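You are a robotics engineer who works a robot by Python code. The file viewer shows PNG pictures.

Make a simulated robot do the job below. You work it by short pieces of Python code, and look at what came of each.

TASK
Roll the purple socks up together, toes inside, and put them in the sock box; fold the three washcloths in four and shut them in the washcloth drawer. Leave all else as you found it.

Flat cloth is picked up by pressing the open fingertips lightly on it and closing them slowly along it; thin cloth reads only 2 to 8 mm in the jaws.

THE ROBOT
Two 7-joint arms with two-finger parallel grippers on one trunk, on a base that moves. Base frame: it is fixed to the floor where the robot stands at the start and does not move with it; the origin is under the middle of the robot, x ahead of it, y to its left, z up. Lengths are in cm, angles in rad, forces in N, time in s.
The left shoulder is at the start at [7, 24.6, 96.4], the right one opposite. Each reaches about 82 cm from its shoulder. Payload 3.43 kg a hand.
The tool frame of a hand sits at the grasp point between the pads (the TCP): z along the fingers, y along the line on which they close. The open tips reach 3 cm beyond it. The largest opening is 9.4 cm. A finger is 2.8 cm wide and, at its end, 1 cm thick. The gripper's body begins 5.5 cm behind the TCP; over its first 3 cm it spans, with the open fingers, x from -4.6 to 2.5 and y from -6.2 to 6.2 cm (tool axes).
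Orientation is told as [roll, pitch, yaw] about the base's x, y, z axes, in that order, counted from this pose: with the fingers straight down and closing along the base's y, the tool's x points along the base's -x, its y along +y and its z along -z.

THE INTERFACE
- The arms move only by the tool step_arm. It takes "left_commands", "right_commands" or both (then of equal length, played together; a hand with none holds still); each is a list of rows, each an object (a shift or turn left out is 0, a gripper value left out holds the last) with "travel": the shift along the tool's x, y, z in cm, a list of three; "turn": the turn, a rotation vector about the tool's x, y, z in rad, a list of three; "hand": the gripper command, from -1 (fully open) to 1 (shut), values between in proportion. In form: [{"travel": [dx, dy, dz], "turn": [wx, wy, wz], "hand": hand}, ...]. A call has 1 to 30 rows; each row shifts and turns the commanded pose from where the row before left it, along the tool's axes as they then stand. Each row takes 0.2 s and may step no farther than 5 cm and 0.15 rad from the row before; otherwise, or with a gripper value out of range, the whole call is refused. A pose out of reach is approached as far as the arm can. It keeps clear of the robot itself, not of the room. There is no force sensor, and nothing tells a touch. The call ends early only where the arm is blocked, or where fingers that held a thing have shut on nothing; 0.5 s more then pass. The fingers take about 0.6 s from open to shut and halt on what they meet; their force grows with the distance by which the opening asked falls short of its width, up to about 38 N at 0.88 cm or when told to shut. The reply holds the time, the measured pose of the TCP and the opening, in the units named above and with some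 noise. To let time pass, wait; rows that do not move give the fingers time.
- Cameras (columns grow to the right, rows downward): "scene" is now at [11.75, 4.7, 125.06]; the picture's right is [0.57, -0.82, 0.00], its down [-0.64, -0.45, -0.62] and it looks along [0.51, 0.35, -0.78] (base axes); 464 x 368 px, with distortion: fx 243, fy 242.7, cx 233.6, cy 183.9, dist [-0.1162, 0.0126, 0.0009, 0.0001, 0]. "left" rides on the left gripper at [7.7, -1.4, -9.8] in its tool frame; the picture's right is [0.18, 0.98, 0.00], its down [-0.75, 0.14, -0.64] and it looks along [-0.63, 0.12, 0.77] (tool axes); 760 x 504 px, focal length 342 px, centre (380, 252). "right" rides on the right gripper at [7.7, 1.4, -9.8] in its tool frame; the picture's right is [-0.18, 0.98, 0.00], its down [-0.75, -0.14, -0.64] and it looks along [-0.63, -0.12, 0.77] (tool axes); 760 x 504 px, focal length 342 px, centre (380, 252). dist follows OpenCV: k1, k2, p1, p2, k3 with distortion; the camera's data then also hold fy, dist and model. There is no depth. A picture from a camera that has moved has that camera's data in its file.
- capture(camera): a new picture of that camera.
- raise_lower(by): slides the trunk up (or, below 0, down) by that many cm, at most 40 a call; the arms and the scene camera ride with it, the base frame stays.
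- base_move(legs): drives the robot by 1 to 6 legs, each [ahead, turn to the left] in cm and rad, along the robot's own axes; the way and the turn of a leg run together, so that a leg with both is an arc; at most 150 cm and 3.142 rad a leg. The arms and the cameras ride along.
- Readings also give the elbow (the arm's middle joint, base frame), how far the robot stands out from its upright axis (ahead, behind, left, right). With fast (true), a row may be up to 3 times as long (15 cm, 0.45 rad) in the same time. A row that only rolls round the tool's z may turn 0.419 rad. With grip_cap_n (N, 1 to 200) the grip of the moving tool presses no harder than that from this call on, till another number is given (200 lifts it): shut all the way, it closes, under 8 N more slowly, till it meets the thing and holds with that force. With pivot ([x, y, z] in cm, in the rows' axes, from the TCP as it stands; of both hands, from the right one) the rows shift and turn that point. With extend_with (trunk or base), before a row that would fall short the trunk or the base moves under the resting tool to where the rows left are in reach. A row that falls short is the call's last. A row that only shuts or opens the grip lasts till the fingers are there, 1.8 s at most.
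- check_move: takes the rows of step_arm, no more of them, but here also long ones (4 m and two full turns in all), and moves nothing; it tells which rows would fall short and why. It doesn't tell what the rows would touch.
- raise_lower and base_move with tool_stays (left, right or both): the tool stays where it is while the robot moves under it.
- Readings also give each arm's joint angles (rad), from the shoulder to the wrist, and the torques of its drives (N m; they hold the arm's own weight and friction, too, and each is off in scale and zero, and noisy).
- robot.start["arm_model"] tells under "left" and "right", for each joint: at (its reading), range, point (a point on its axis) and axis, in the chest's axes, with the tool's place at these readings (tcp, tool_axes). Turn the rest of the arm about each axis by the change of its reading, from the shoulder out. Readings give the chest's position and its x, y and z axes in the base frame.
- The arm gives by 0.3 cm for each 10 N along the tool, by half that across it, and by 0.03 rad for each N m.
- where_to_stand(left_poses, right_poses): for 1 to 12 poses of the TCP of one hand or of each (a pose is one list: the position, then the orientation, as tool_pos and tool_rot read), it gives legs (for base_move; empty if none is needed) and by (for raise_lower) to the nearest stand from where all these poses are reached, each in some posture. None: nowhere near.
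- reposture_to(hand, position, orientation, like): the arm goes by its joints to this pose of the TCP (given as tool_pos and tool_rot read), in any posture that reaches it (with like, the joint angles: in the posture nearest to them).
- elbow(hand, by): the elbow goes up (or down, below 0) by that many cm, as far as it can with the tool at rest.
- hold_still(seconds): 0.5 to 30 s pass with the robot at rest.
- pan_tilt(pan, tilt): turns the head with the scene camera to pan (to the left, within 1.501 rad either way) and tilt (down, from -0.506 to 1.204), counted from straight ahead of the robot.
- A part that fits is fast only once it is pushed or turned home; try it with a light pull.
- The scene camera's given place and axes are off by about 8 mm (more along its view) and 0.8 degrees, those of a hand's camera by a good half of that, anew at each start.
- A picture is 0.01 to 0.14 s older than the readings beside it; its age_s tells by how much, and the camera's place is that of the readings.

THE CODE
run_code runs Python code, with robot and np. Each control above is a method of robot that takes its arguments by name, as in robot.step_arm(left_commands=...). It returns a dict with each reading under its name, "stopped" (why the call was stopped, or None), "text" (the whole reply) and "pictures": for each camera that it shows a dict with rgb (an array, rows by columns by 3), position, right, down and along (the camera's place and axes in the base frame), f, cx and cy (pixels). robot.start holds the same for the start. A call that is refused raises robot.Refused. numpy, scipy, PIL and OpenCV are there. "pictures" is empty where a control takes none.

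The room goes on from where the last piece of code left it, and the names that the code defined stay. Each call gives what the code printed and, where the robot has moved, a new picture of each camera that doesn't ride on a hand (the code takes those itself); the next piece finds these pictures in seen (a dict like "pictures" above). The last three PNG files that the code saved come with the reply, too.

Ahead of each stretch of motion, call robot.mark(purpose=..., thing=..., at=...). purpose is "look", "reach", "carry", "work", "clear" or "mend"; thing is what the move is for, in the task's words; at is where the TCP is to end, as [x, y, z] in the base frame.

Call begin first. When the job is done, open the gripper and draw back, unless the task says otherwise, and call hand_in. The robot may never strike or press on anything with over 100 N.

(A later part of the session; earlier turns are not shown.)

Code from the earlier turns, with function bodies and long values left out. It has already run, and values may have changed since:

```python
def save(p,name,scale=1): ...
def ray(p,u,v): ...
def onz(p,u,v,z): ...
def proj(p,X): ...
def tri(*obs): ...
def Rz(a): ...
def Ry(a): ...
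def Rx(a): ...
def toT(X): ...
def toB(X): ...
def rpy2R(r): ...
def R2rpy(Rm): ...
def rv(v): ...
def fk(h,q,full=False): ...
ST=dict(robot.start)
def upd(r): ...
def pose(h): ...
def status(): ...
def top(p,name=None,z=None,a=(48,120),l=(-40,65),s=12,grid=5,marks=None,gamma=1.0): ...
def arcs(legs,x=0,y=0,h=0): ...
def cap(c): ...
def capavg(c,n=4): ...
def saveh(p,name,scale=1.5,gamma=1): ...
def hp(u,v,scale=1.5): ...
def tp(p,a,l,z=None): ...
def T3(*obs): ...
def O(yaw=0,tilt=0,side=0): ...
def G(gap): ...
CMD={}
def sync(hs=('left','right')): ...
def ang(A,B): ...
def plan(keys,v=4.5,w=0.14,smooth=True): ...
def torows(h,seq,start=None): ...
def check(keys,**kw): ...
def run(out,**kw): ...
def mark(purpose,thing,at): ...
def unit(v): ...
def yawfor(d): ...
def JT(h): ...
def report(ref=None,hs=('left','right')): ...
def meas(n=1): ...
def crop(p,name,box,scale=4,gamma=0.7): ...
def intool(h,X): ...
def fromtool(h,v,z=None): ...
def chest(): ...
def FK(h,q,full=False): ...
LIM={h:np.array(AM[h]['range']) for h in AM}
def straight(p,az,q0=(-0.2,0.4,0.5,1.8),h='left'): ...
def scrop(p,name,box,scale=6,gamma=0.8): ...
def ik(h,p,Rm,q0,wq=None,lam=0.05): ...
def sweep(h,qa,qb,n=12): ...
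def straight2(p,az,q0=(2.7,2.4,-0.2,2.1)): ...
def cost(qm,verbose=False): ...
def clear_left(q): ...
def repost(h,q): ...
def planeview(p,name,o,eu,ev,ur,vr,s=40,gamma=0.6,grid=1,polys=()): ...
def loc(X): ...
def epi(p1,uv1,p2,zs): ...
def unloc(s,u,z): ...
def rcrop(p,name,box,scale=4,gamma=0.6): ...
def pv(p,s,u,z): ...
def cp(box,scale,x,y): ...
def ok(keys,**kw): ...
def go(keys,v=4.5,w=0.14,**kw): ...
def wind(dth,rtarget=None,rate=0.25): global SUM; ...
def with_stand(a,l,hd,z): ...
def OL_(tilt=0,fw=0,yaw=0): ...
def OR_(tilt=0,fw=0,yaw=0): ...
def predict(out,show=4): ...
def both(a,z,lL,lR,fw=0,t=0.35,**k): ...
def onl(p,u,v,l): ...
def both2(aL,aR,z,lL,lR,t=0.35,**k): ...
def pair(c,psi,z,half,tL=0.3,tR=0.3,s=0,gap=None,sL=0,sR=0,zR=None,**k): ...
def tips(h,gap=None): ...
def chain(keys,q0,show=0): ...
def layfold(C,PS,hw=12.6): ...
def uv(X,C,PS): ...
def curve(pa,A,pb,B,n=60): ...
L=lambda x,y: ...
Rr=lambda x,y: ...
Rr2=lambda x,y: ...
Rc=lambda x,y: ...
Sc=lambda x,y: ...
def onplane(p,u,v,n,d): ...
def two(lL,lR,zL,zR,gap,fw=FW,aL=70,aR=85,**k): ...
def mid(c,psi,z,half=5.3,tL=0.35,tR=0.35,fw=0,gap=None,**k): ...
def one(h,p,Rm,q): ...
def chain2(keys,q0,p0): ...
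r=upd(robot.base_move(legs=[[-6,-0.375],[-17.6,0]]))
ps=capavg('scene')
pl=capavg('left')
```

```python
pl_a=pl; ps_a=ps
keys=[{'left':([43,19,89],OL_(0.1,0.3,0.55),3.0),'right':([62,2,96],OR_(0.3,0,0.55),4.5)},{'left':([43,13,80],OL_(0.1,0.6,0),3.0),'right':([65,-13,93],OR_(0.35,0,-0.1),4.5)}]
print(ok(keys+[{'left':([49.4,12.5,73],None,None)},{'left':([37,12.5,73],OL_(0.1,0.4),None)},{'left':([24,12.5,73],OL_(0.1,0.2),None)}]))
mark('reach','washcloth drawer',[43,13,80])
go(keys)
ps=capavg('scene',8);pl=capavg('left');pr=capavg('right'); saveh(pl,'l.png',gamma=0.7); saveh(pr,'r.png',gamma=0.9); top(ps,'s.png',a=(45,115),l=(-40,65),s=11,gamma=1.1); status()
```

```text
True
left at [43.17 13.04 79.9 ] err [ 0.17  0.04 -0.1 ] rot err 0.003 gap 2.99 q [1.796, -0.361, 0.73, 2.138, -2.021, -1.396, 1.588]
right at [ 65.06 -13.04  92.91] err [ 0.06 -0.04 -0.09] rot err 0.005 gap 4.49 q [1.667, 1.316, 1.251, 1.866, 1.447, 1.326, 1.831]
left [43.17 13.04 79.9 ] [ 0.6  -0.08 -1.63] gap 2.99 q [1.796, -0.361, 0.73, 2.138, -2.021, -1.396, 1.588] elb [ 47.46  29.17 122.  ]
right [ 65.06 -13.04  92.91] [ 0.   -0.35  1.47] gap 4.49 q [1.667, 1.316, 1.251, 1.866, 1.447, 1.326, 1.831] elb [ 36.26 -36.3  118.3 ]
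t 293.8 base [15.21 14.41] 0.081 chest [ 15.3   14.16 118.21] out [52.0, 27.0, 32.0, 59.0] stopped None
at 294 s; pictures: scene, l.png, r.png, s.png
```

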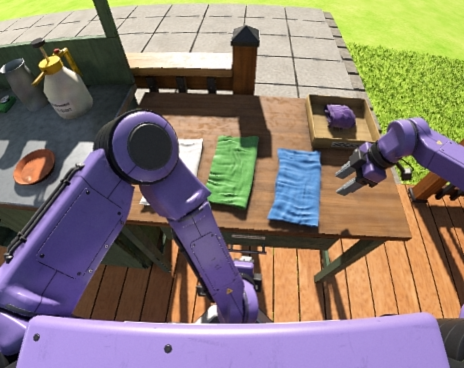

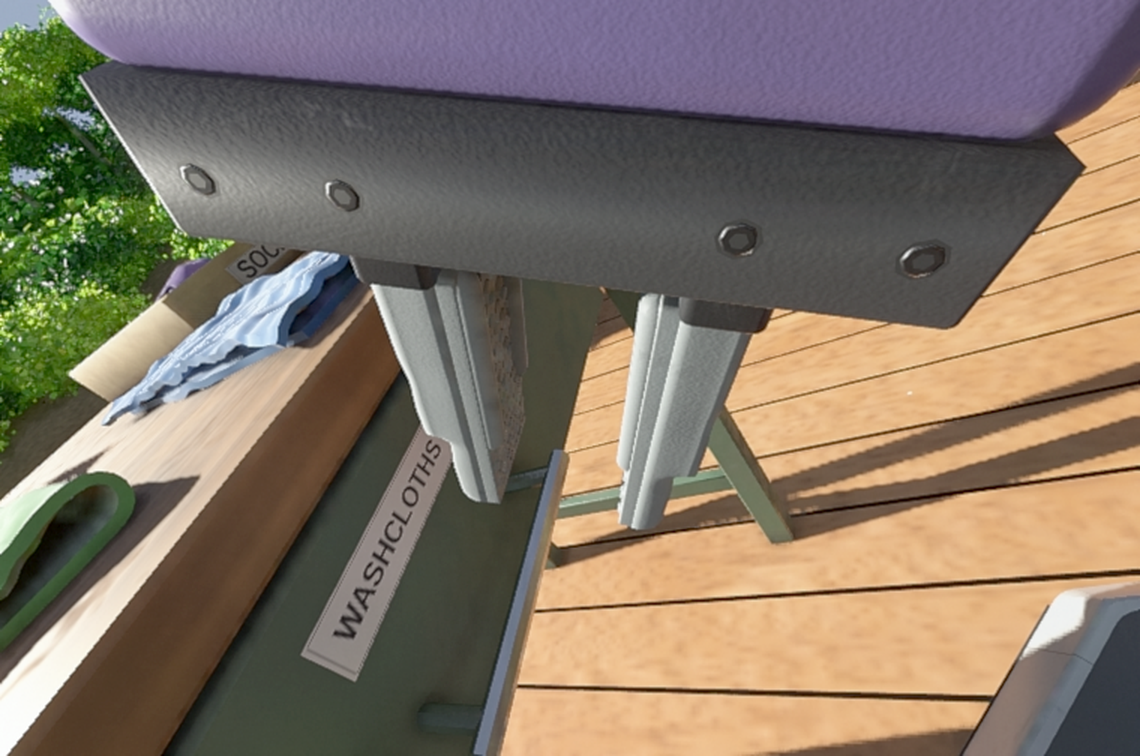

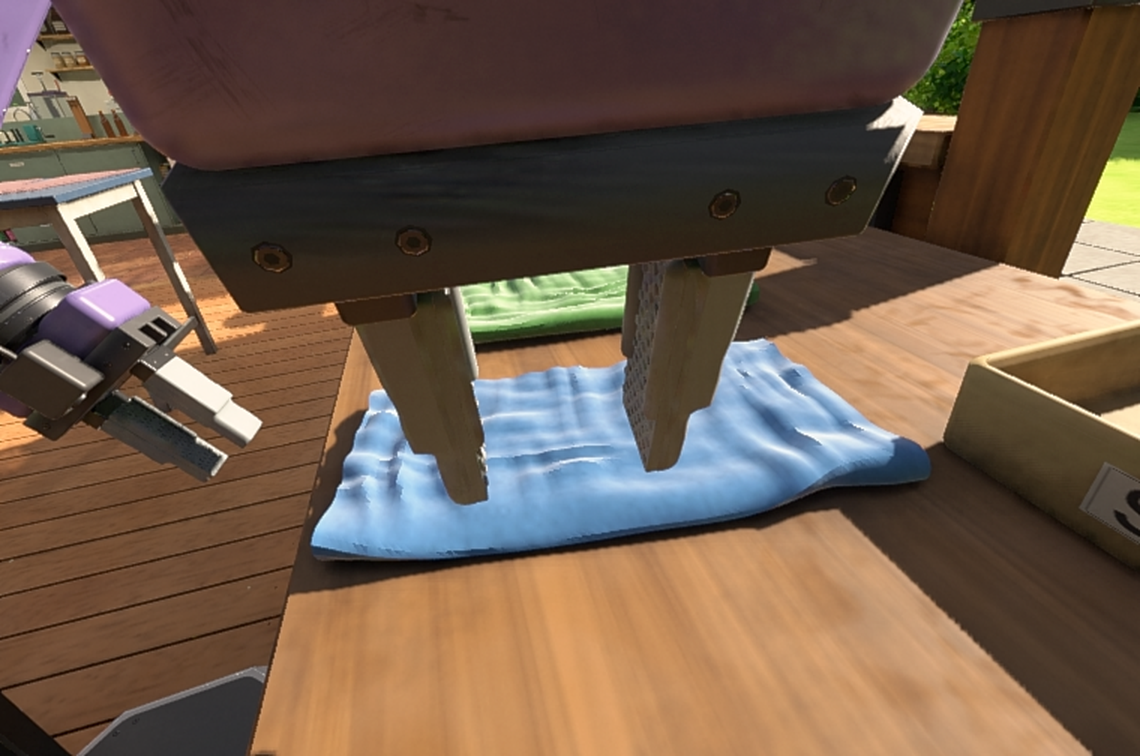

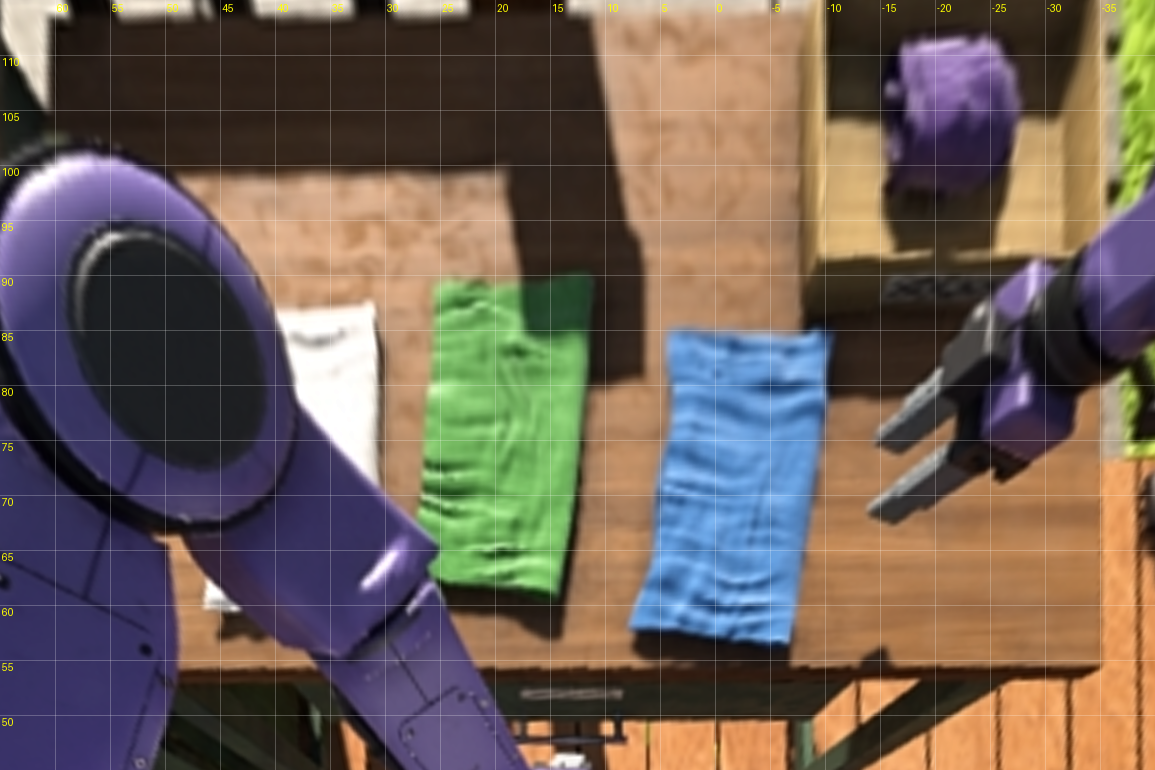

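```python
for nm,a_,b_ in (('bar right end',(846,587),(561,452)),('post root',(670,574),(421,715)),('post at bar',(681,615),(485,720)),('label TL',(677,530),(302,655)),('label BL',(673,548),(354,681))):
    print(nm,T3((pl_a,*hp(*a_)),(pl,*hp(*b_))))
crop(pl,'l.png',(390,420,690,756),scale=5,gamma=0.6); crop(pl_a,'t.png',(640,510,880,650),scale=7,gamma=0.6)
```

```text
bar right end (array([49.67,  7.4 , 72.63]), [0.22, 0.22])
post root (array([52.5 , 18.09, 73.2 ]), [0.14, 0.14])
post at bar (array([50.06, 18.1 , 72.75]), [0.05, 0.05])
label TL (array([53.01, 17.92, 77.81]), [0.15, 0.15])
label BL (array([52.9 , 17.99, 75.87]), [0.12, 0.12])
at 294 s; pictures: l.png, t.png
```

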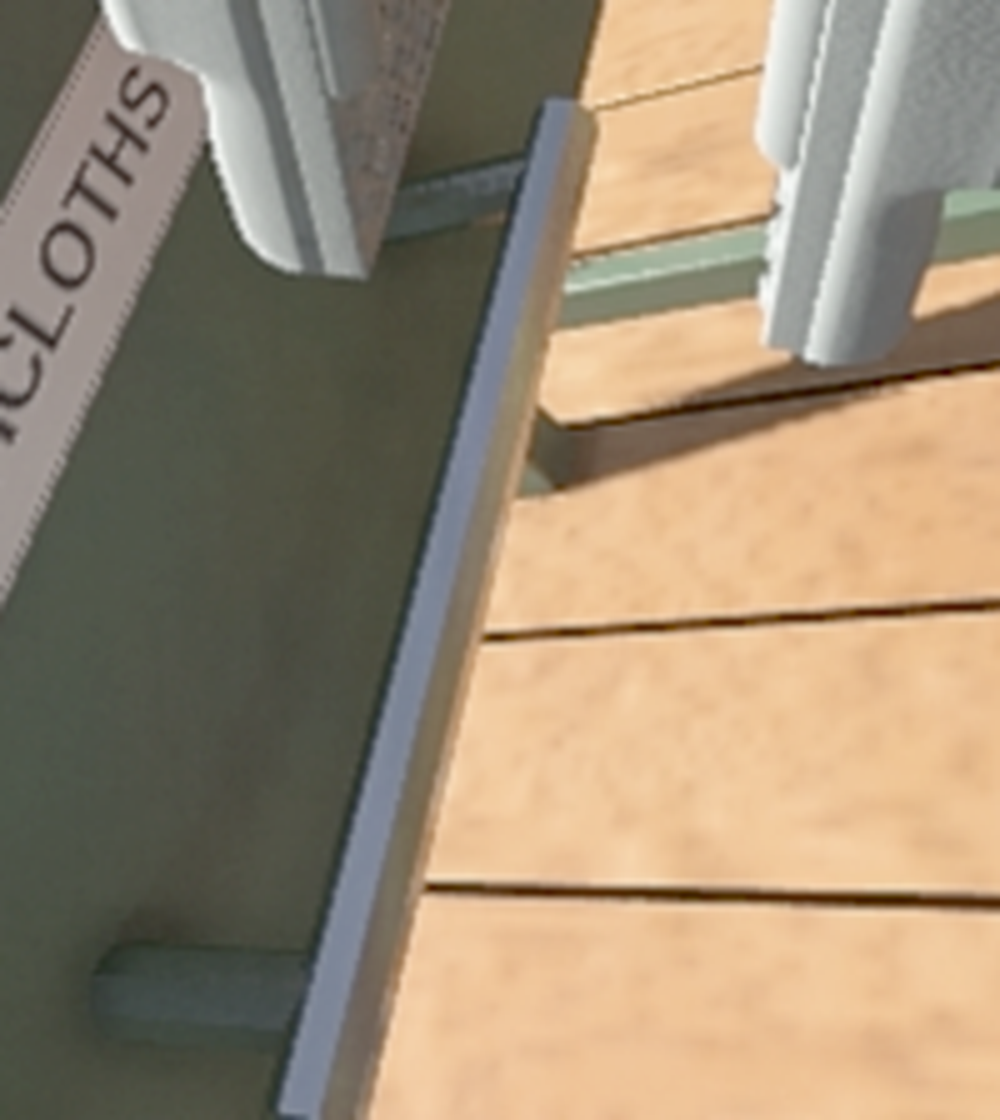

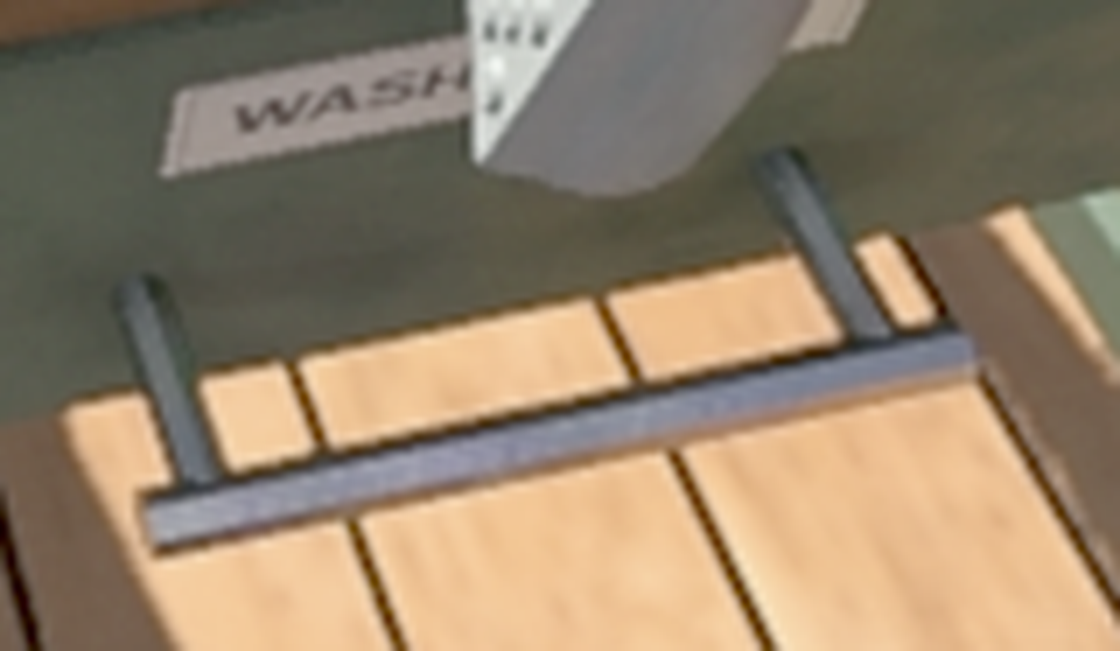

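```python
BAR=np.array([49.75,13.2,72.6])
def onbar(d,fw,t=0.1,back=0):
    Rm=OL_(t,fw); return BAR+[-d,0,0]-(1.4+back)*Rm[:,2],Rm
mark('reach','washcloth drawer',onbar(0,0.6)[0])
go([{'left':(*onbar(0,0.6,back=3.5),2.3),'n':2},{'left':(*onbar(0,0.6),2.3),'n':3}])
pl=capavg('left');pr=capavg('right'); saveh(pl,'l.png',gamma=0.6); crop(pr,'r.png',(100,380,400,640),scale=5,gamma=0.7)
```

```text
left at [49.08 13.41 73.7 ] err [ 0.11  0.07 -0.05] rot err 0.004 gap 2.28 q [1.513, -0.155, 0.672, 1.883, -2.241, -1.332, 1.318]
at 295 s; pictures: scene, l.png, r.png
```

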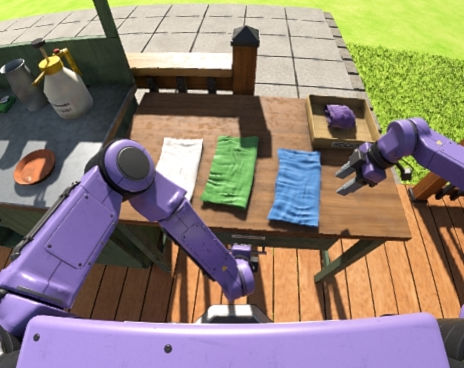

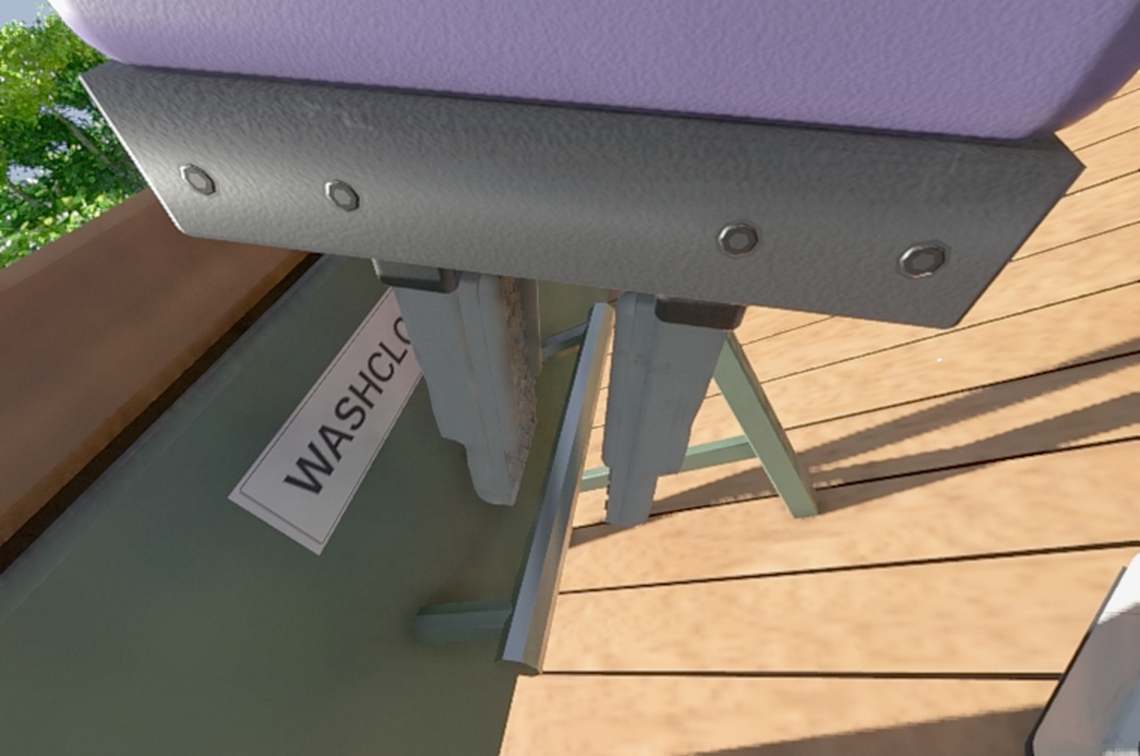

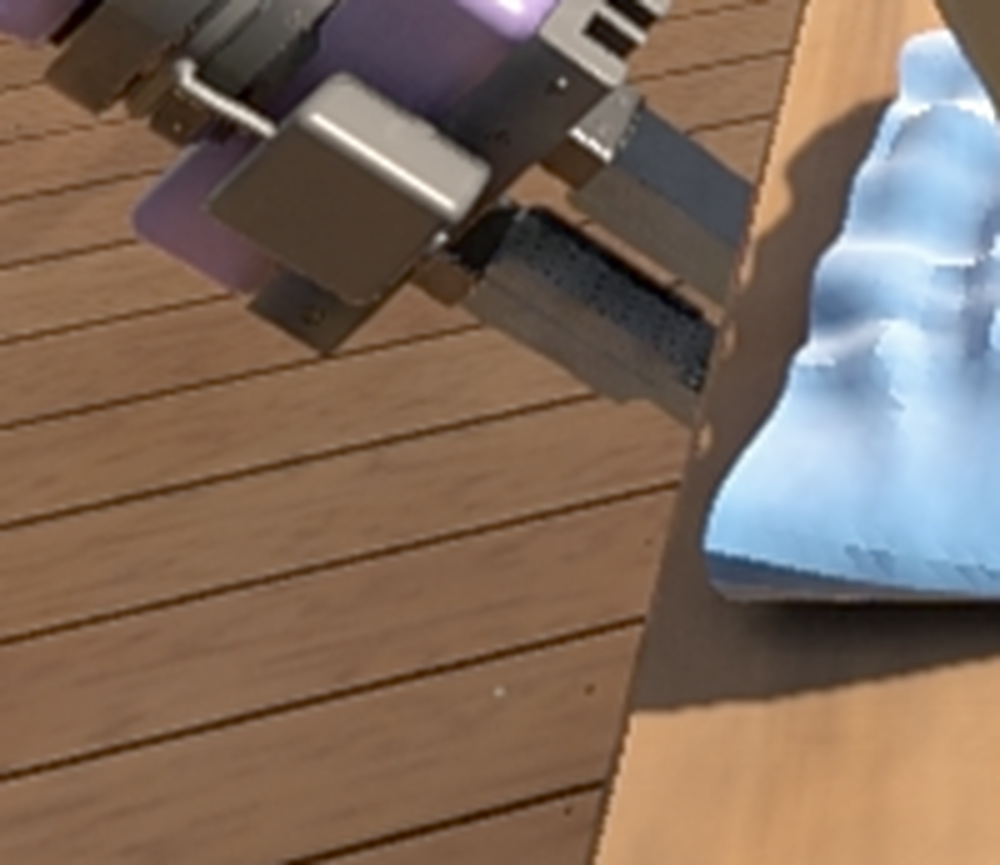

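```python
print(T3((pl_a,*hp(846,587)),(pl,*hp(602,306))),T3((pl_a,*hp(672,623)),(pl,*hp(520,664))))
go([{'left':(None,None,0.0),'n':3}])
mark('work','washcloth drawer',onbar(14,0.5)[0])
okk=go([{'left':(*onbar(1.2,0.6),None),'n':2},{'left':(*onbar(14,0.5),None),'n':7}])
ps=capavg('scene');pl=capavg('left');pr=capavg('right'); saveh(pl,'l.png',gamma=0.6); saveh(pr,'r.png',gamma=0.7); scrop(ps,'s.png',(120,180,380,330),scale=4,gamma=0.7)
```

```text
(array([50.01,  6.99, 72.08]), [0.28, 0.28]) (array([49.86, 18.87, 72.45]), [0.19, 0.19])
left at [49.13 13.4  73.71] err [ 0.16  0.07 -0.04] rot err 0.008 gap 0.94 q [1.515, -0.157, 0.67, 1.883, -2.241, -1.332, 1.312]
left at [36.03 13.49 73.86] err [0.95 0.15 0.04] rot err 0.029 gap 0.94 q [1.314, -0.206, 0.696, 2.058, -2.124, -1.719, 1.555]
at 299 s; pictures: scene, l.png, r.png, s.png
```

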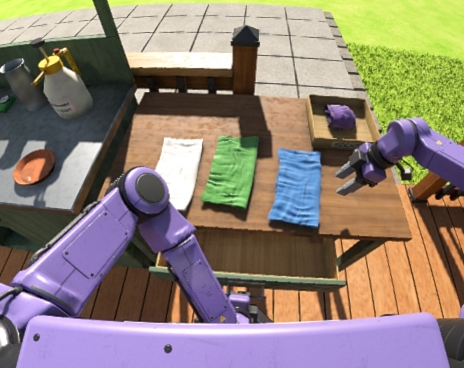

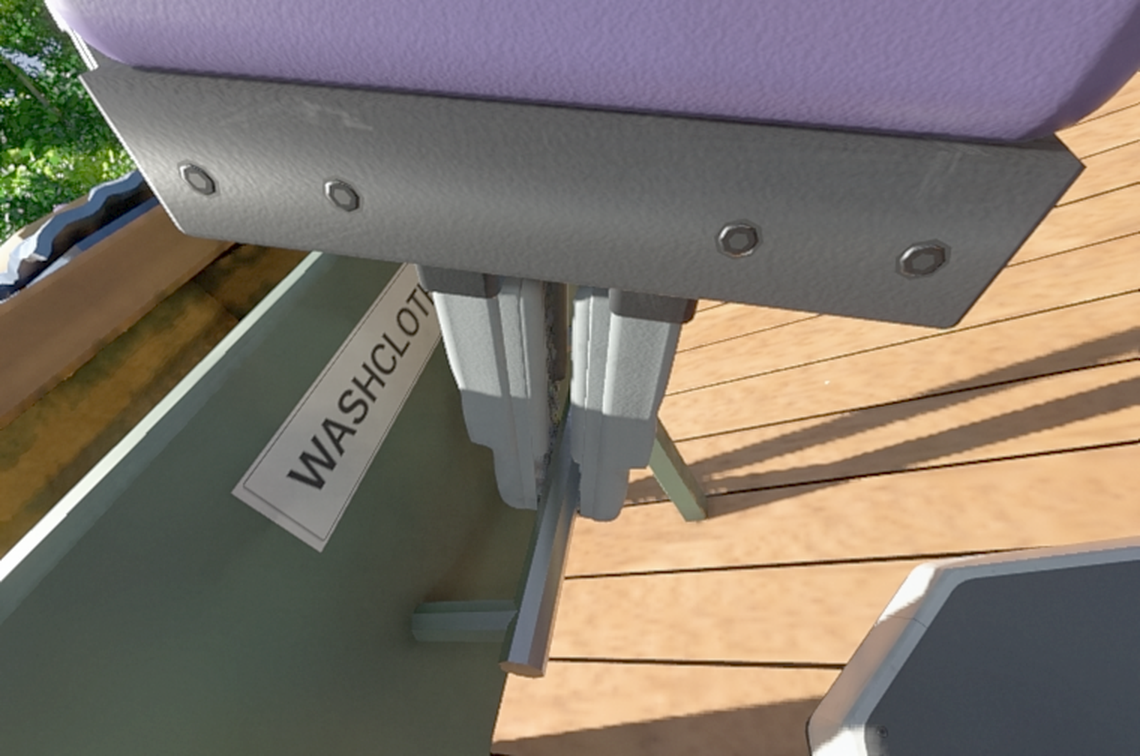

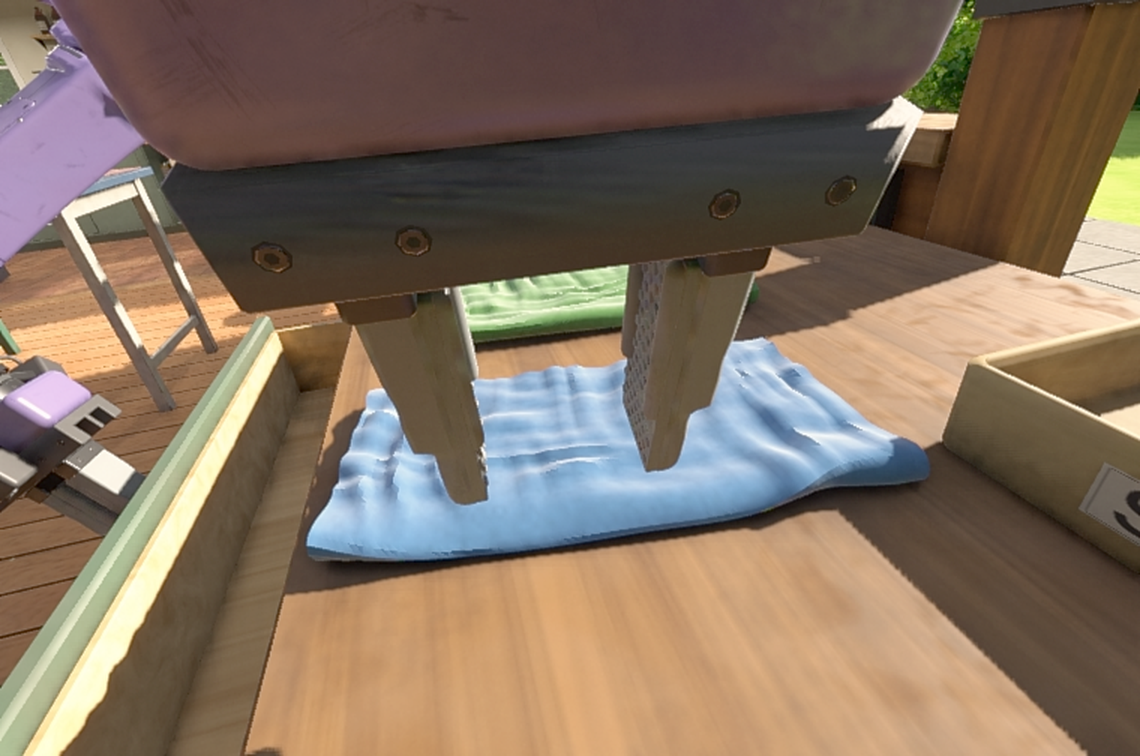

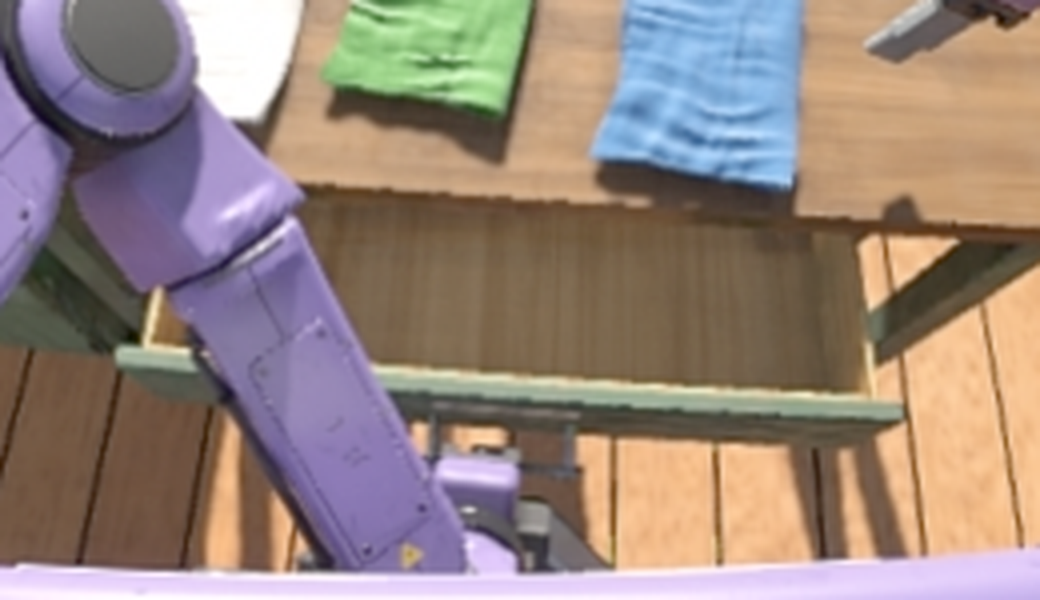

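```python
tq0=np.array(ST['left_joint torques']); p0_=pose('left')[0]; print(tq0, ST['chest position'], toT(ST['chest position']))
print('table edge',toT(onz(pr,*hp(286,595),82)),toT(onz(pr,*hp(350,335),82)),'box',toT(onz(pr,*hp(945,442),82)))
go([{'left':(*onbar(14.7,0.5),None),'n':1}])
print(np.array(ST['left_joint torques']), pose('left')[0]-p0_)
```

```text
[-2.21 -8.31  6.73 10.75  0.67  3.61  0.32] [9.77, 18.62, 118.28] [ 15.49  14.22 118.28]
table edge [54.13 -6.93 82.  ] [54.34 19.32 82.  ] box [85.9 -8.  82. ]
left at [35.29 13.5  73.86] err [0.91 0.16 0.04] rot err 0.028 gap 0.94 q [1.276, -0.187, 0.705, 2.063, -2.126, -1.765, 1.555]
[-2.43 -7.18  5.91 10.42  0.75  3.64  0.16] [-0.74  0.01  0.  ]
at 300 s; pictures: scene
```

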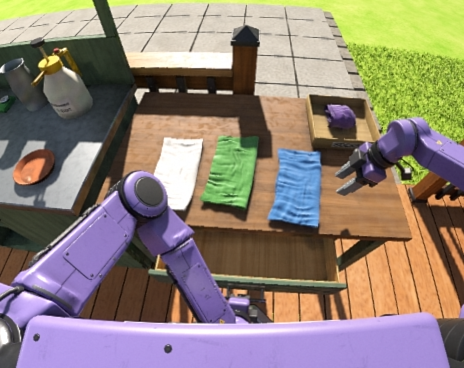

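```python
sp=robot.start['pictures']; print(sp.keys())
for c in sp: print(c,toT(sp[c]['position']))
rcrop(sp['scene'],'s.png',(0,0,464,368),scale=3,gamma=0.6)
if 'left' in sp: saveh(sp['left'],'l.png',gamma=0.6)
if 'right' in sp: saveh(sp['right'],'r.png',gamma=0.6)
```

```text
dict_keys(['scene', 'right', 'left'])
scene [ 12.65   0.45 125.06]
right [28.51 -2.62 96.3 ]
left [ 40.79  33.51 103.3 ]
at 300 s; pictures: s.png, l.png, r.png
```

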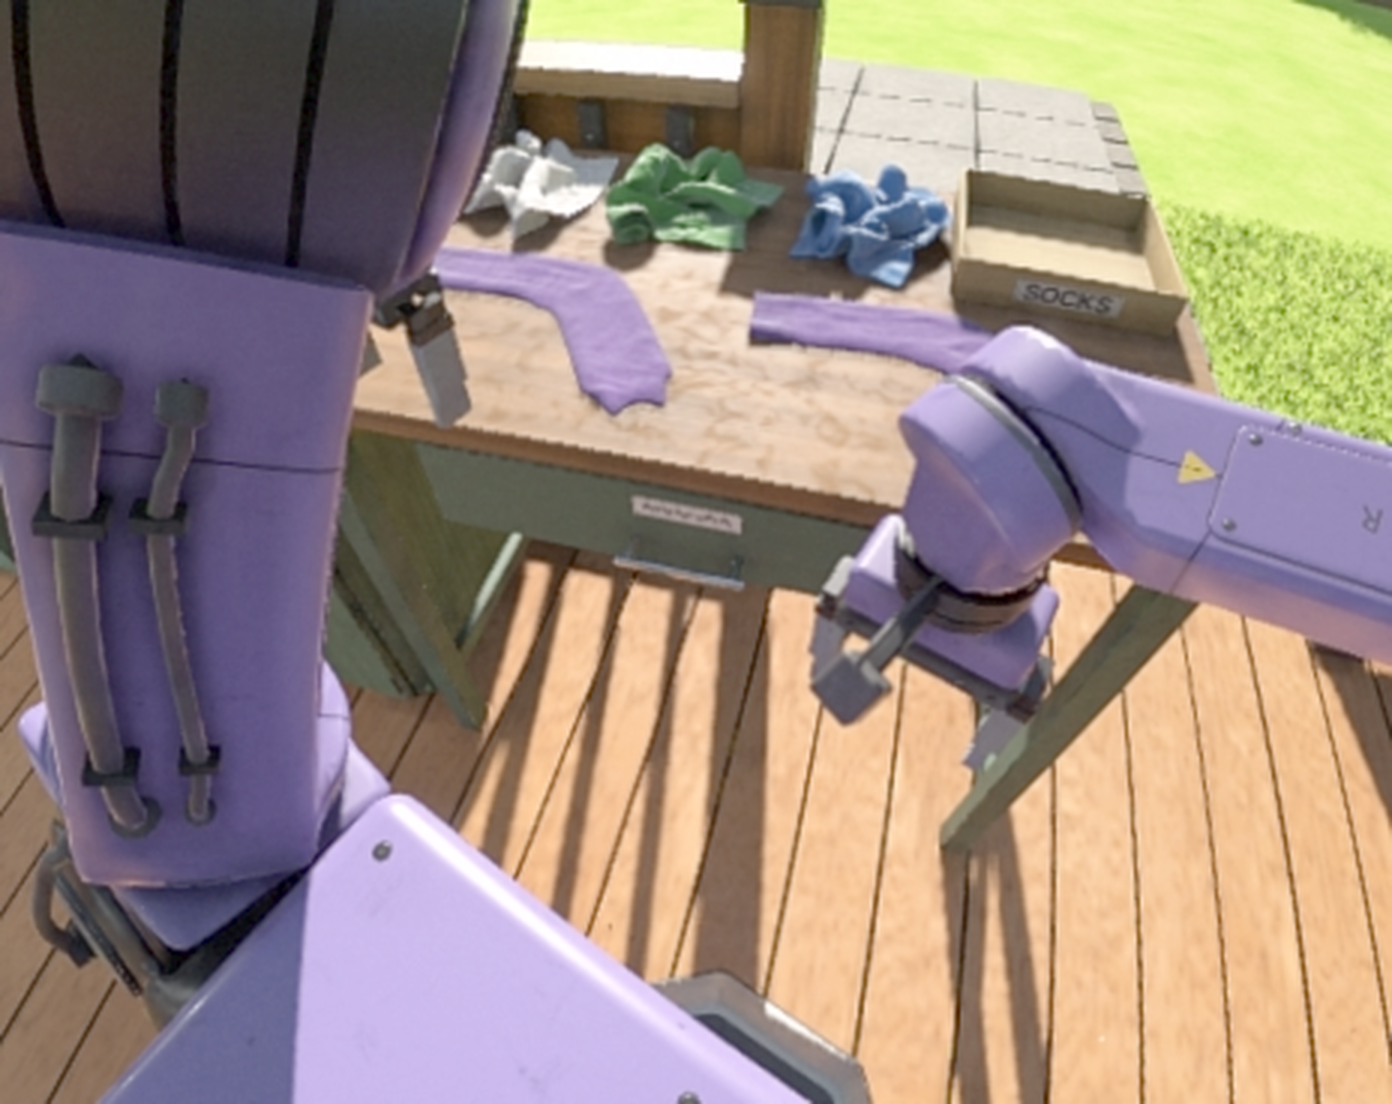

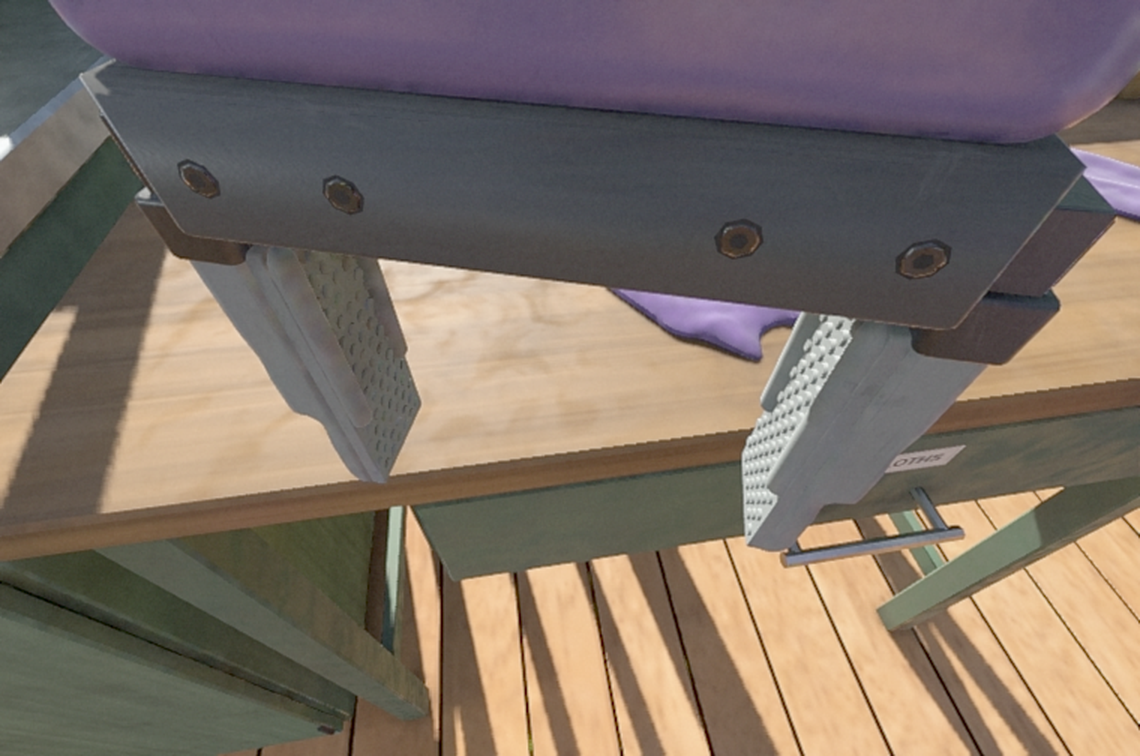

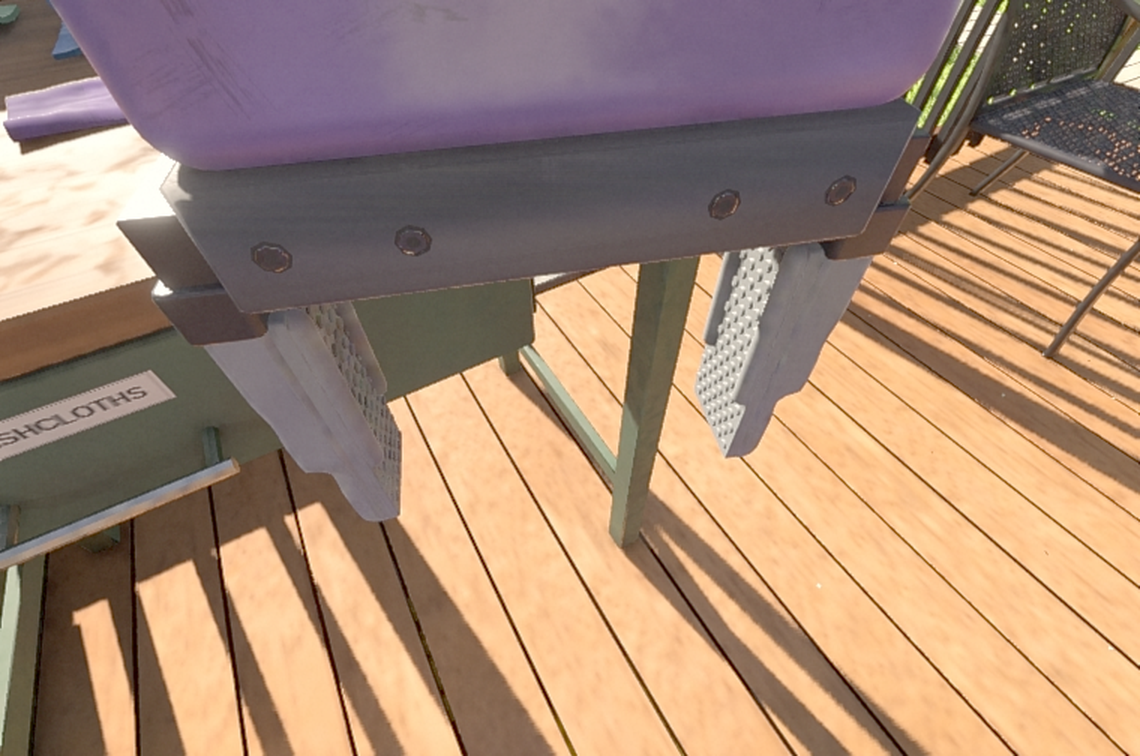

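```python
ps=capavg('scene',10);pl=capavg('left',10);pr=capavg('right',6)
crop(pl,'l.png',(0,180,420,640),scale=4,gamma=0.45); crop(pr,'r.png',(0,290,390,756),scale=4,gamma=0.6); scrop(ps,'s.png',(140,210,360,310),scale=6,gamma=0.6)
print(toT(pl['position']))
```

```text
[29.66 21.93 81.11]
at 300 s; pictures: l.png, r.png, s.png
```

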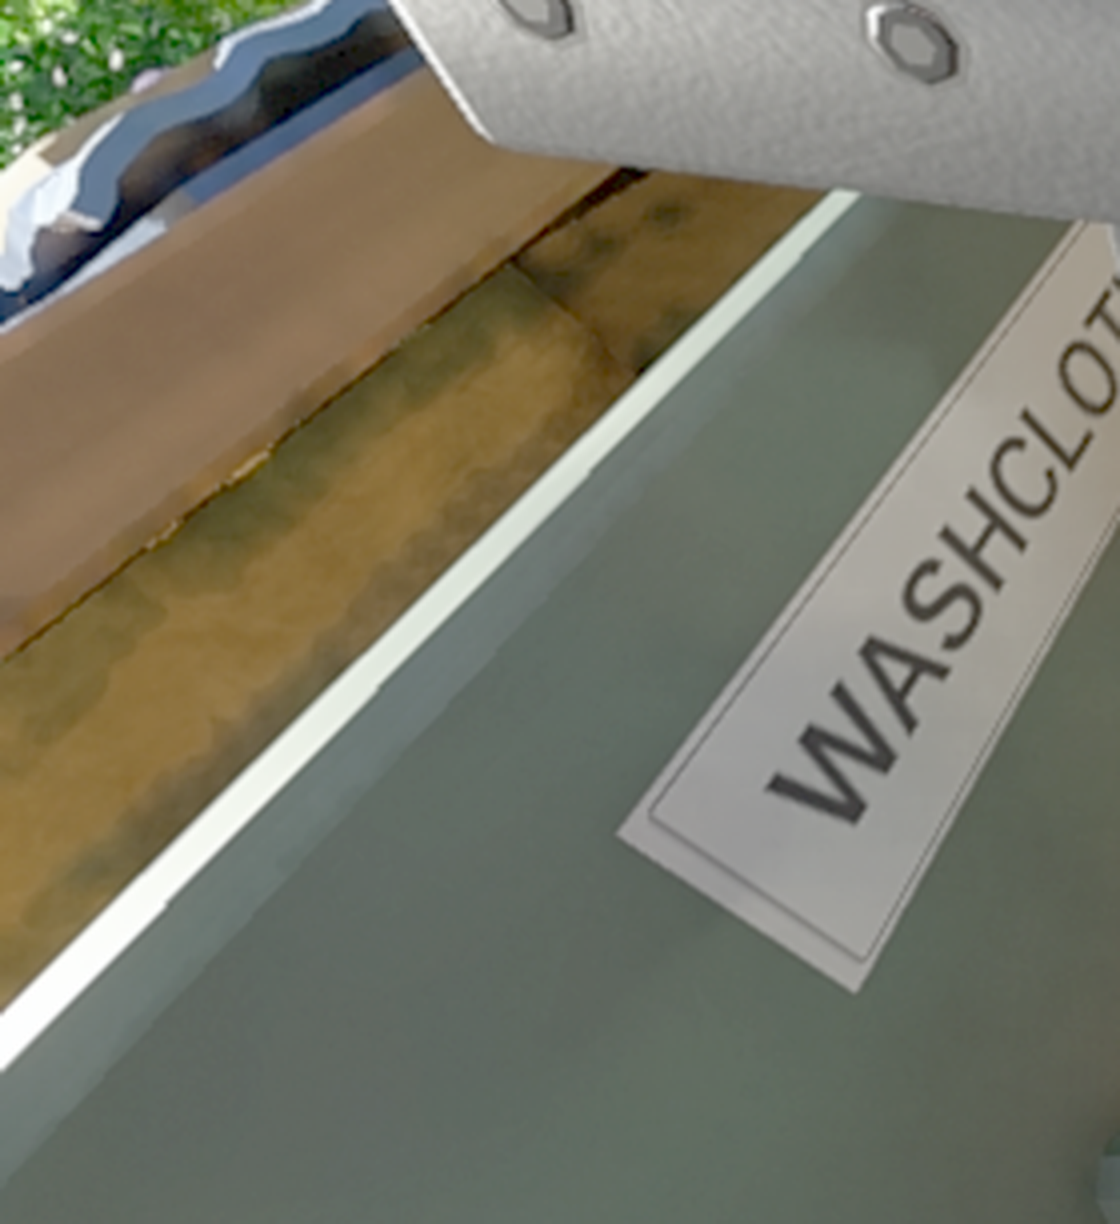

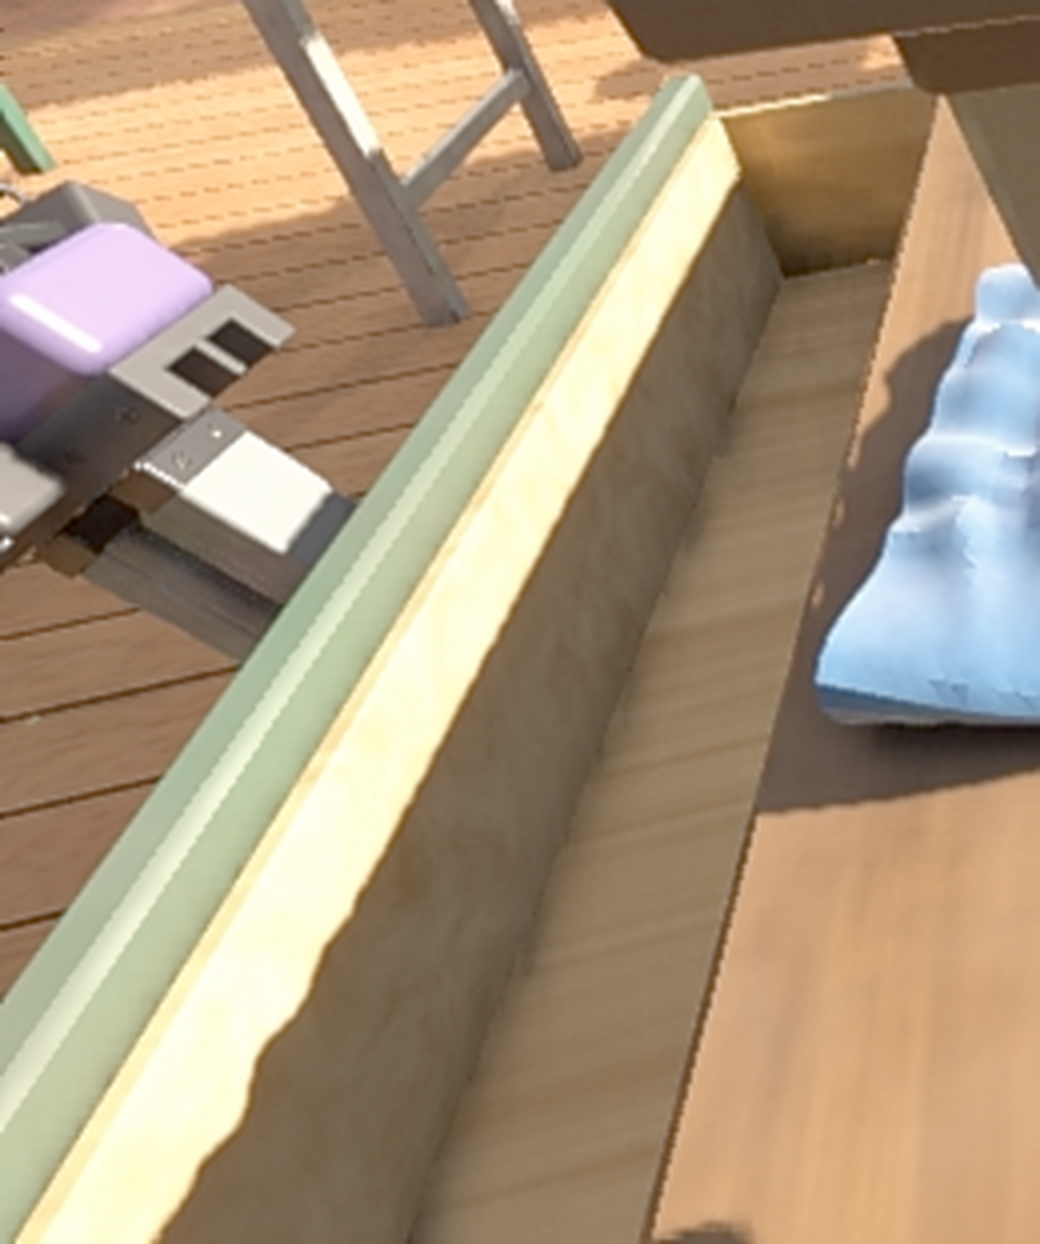

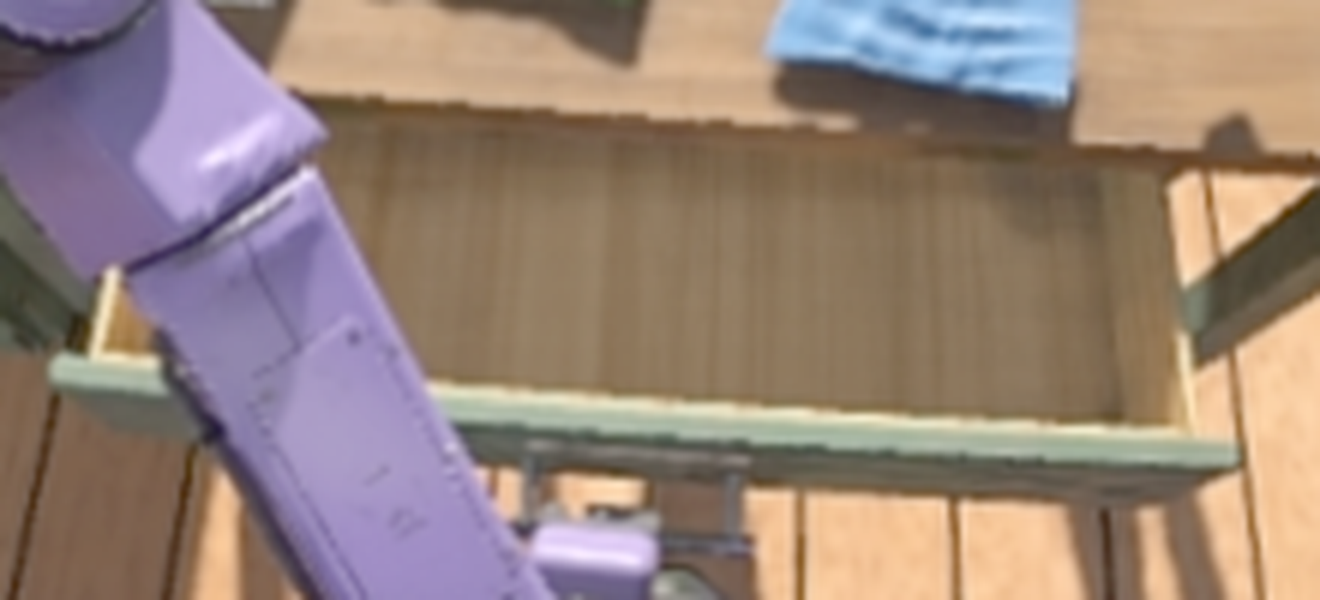

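```python
Sc=lambda x,y:(140+x/6-.5,210+y/6-.5); Rc=lambda x,y:hp(x/4*1.5-.5,290+y/4*1.5-.5); Lc=lambda x,y:hp(x/4*1.5-.5,180+y/4*1.5-.5)
def onT(p,u,v,ax,val):
    o,d=ray(p,u,v); o=toT(o); d=toT(d); return np.round(o+d*(val-o[ax])/d[ax],2)
print('inner top left',T3((pr,*Rc(717,120)),(ps,*Sc(103,352))))
print('front top left',T3((pr,*Rc(685,77)),(ps,*Sc(53,365))))
for z in (77,78,79): print(z,onT(ps,*Sc(1185,425),2,z),onT(ps,*Sc(103,352),2,z))
for l_ in (36,37,38): print(l_,'top',onT(pr,*Rc(717,120),1,l_),'floor',onT(pr,*Rc(783,275),1,l_))
for l_ in (-11,-12): print(l_,'back corner',onT(pl,*Lc(510,262),1,l_),onT(pl,*Lc(640,370),1,l_),'floor edge',onT(ps,*Sc(1117,410),1,l_+0.8))
print('table underside edge',onT(pl,*Lc(300,400),0,53.6))
```

```text
inner top left (array([42.28, 38.23, 76.13]), [0.22, 0.22])
front top left (array([41.13, 39.95, 77.67]), [0.21, 0.21])
77 [ 42.63 -12.53  77.  ] [42.31 38.06 77.  ]
78 [ 42.42 -12.13  78.  ] [42.1  37.73 78.  ]
79 [ 42.21 -11.73  79.  ] [41.9  37.39 79.  ]
36 top [42.81 36.   76.88] floor [42.97 36.   69.17]
37 top [42.48 37.   76.5 ] floor [42.64 37.   68.66]
38 top [42.14 38.   76.12] floor [42.31 38.   68.15]
-11 back corner [ 78.65 -11.    77.8 ] [ 78.33 -11.    72.68] floor edge [ 43.71 -10.2   74.6 ]
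-12 back corner [ 80.14 -12.    77.7 ] [ 79.81 -12.    72.42] floor edge [ 44.33 -11.2   71.79]
table underside edge [53.6   9.88 79.8 ]
at 300 s; pictures: none, as the robot has not moved
```

```python
mark('work','washcloth drawer',onbar(25.9,0.25)[0])
for d,fw,n in ((22.3,0.33,5),(24.1,0.29,2),(25.9,0.25,2)):
    okk=go([{'left':(*onbar(d,fw),None),'n':n}])
    lag=pose('left')[0][0]-CMD['left'][0][0]
    if not okk or lag>1.3: print('stop at',d,lag); break
ps=capavg('scene');pl=capavg('left'); saveh(pl,'l.png',gamma=0.6); status()
```

```text
left at [27.9  13.55 74.12] err [0.9  0.21 0.2 ] rot err 0.038 gap 0.92 q [1.134, -0.166, 0.735, 2.124, -2.073, -1.827, 1.569]
left at [26.13 13.57 74.17] err [0.88 0.23 0.24] rot err 0.038 gap 0.92 q [1.114, -0.178, 0.731, 2.133, -2.059, -1.824, 1.585]
left at [24.33 13.59 74.21] err [0.83 0.25 0.26] rot err 0.034 gap 0.92 q [1.082, -0.18, 0.731, 2.142, -2.054, -1.82, 1.588]
left [24.33 13.59 74.21] [ 0.28 -0.08 -1.6 ] gap 0.92 q [1.082, -0.18, 0.731, 2.142, -2.054, -1.82, 1.588] elb [ 44.63  34.01 103.1 ]
right [ 65.25 -12.95  92.85] [ 0.   -0.35  1.47] gap 4.49 q [1.669, 1.314, 1.251, 1.864, 1.445, 1.326, 1.829] elb [ 36.35 -36.34 118.3 ]
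t 303.3 base [15.21 14.41] 0.081 chest [ 15.52  14.28 118.24] out [52.0, 27.0, 31.0, 59.0] stopped None
at 303 s; pictures: scene, l.png
```

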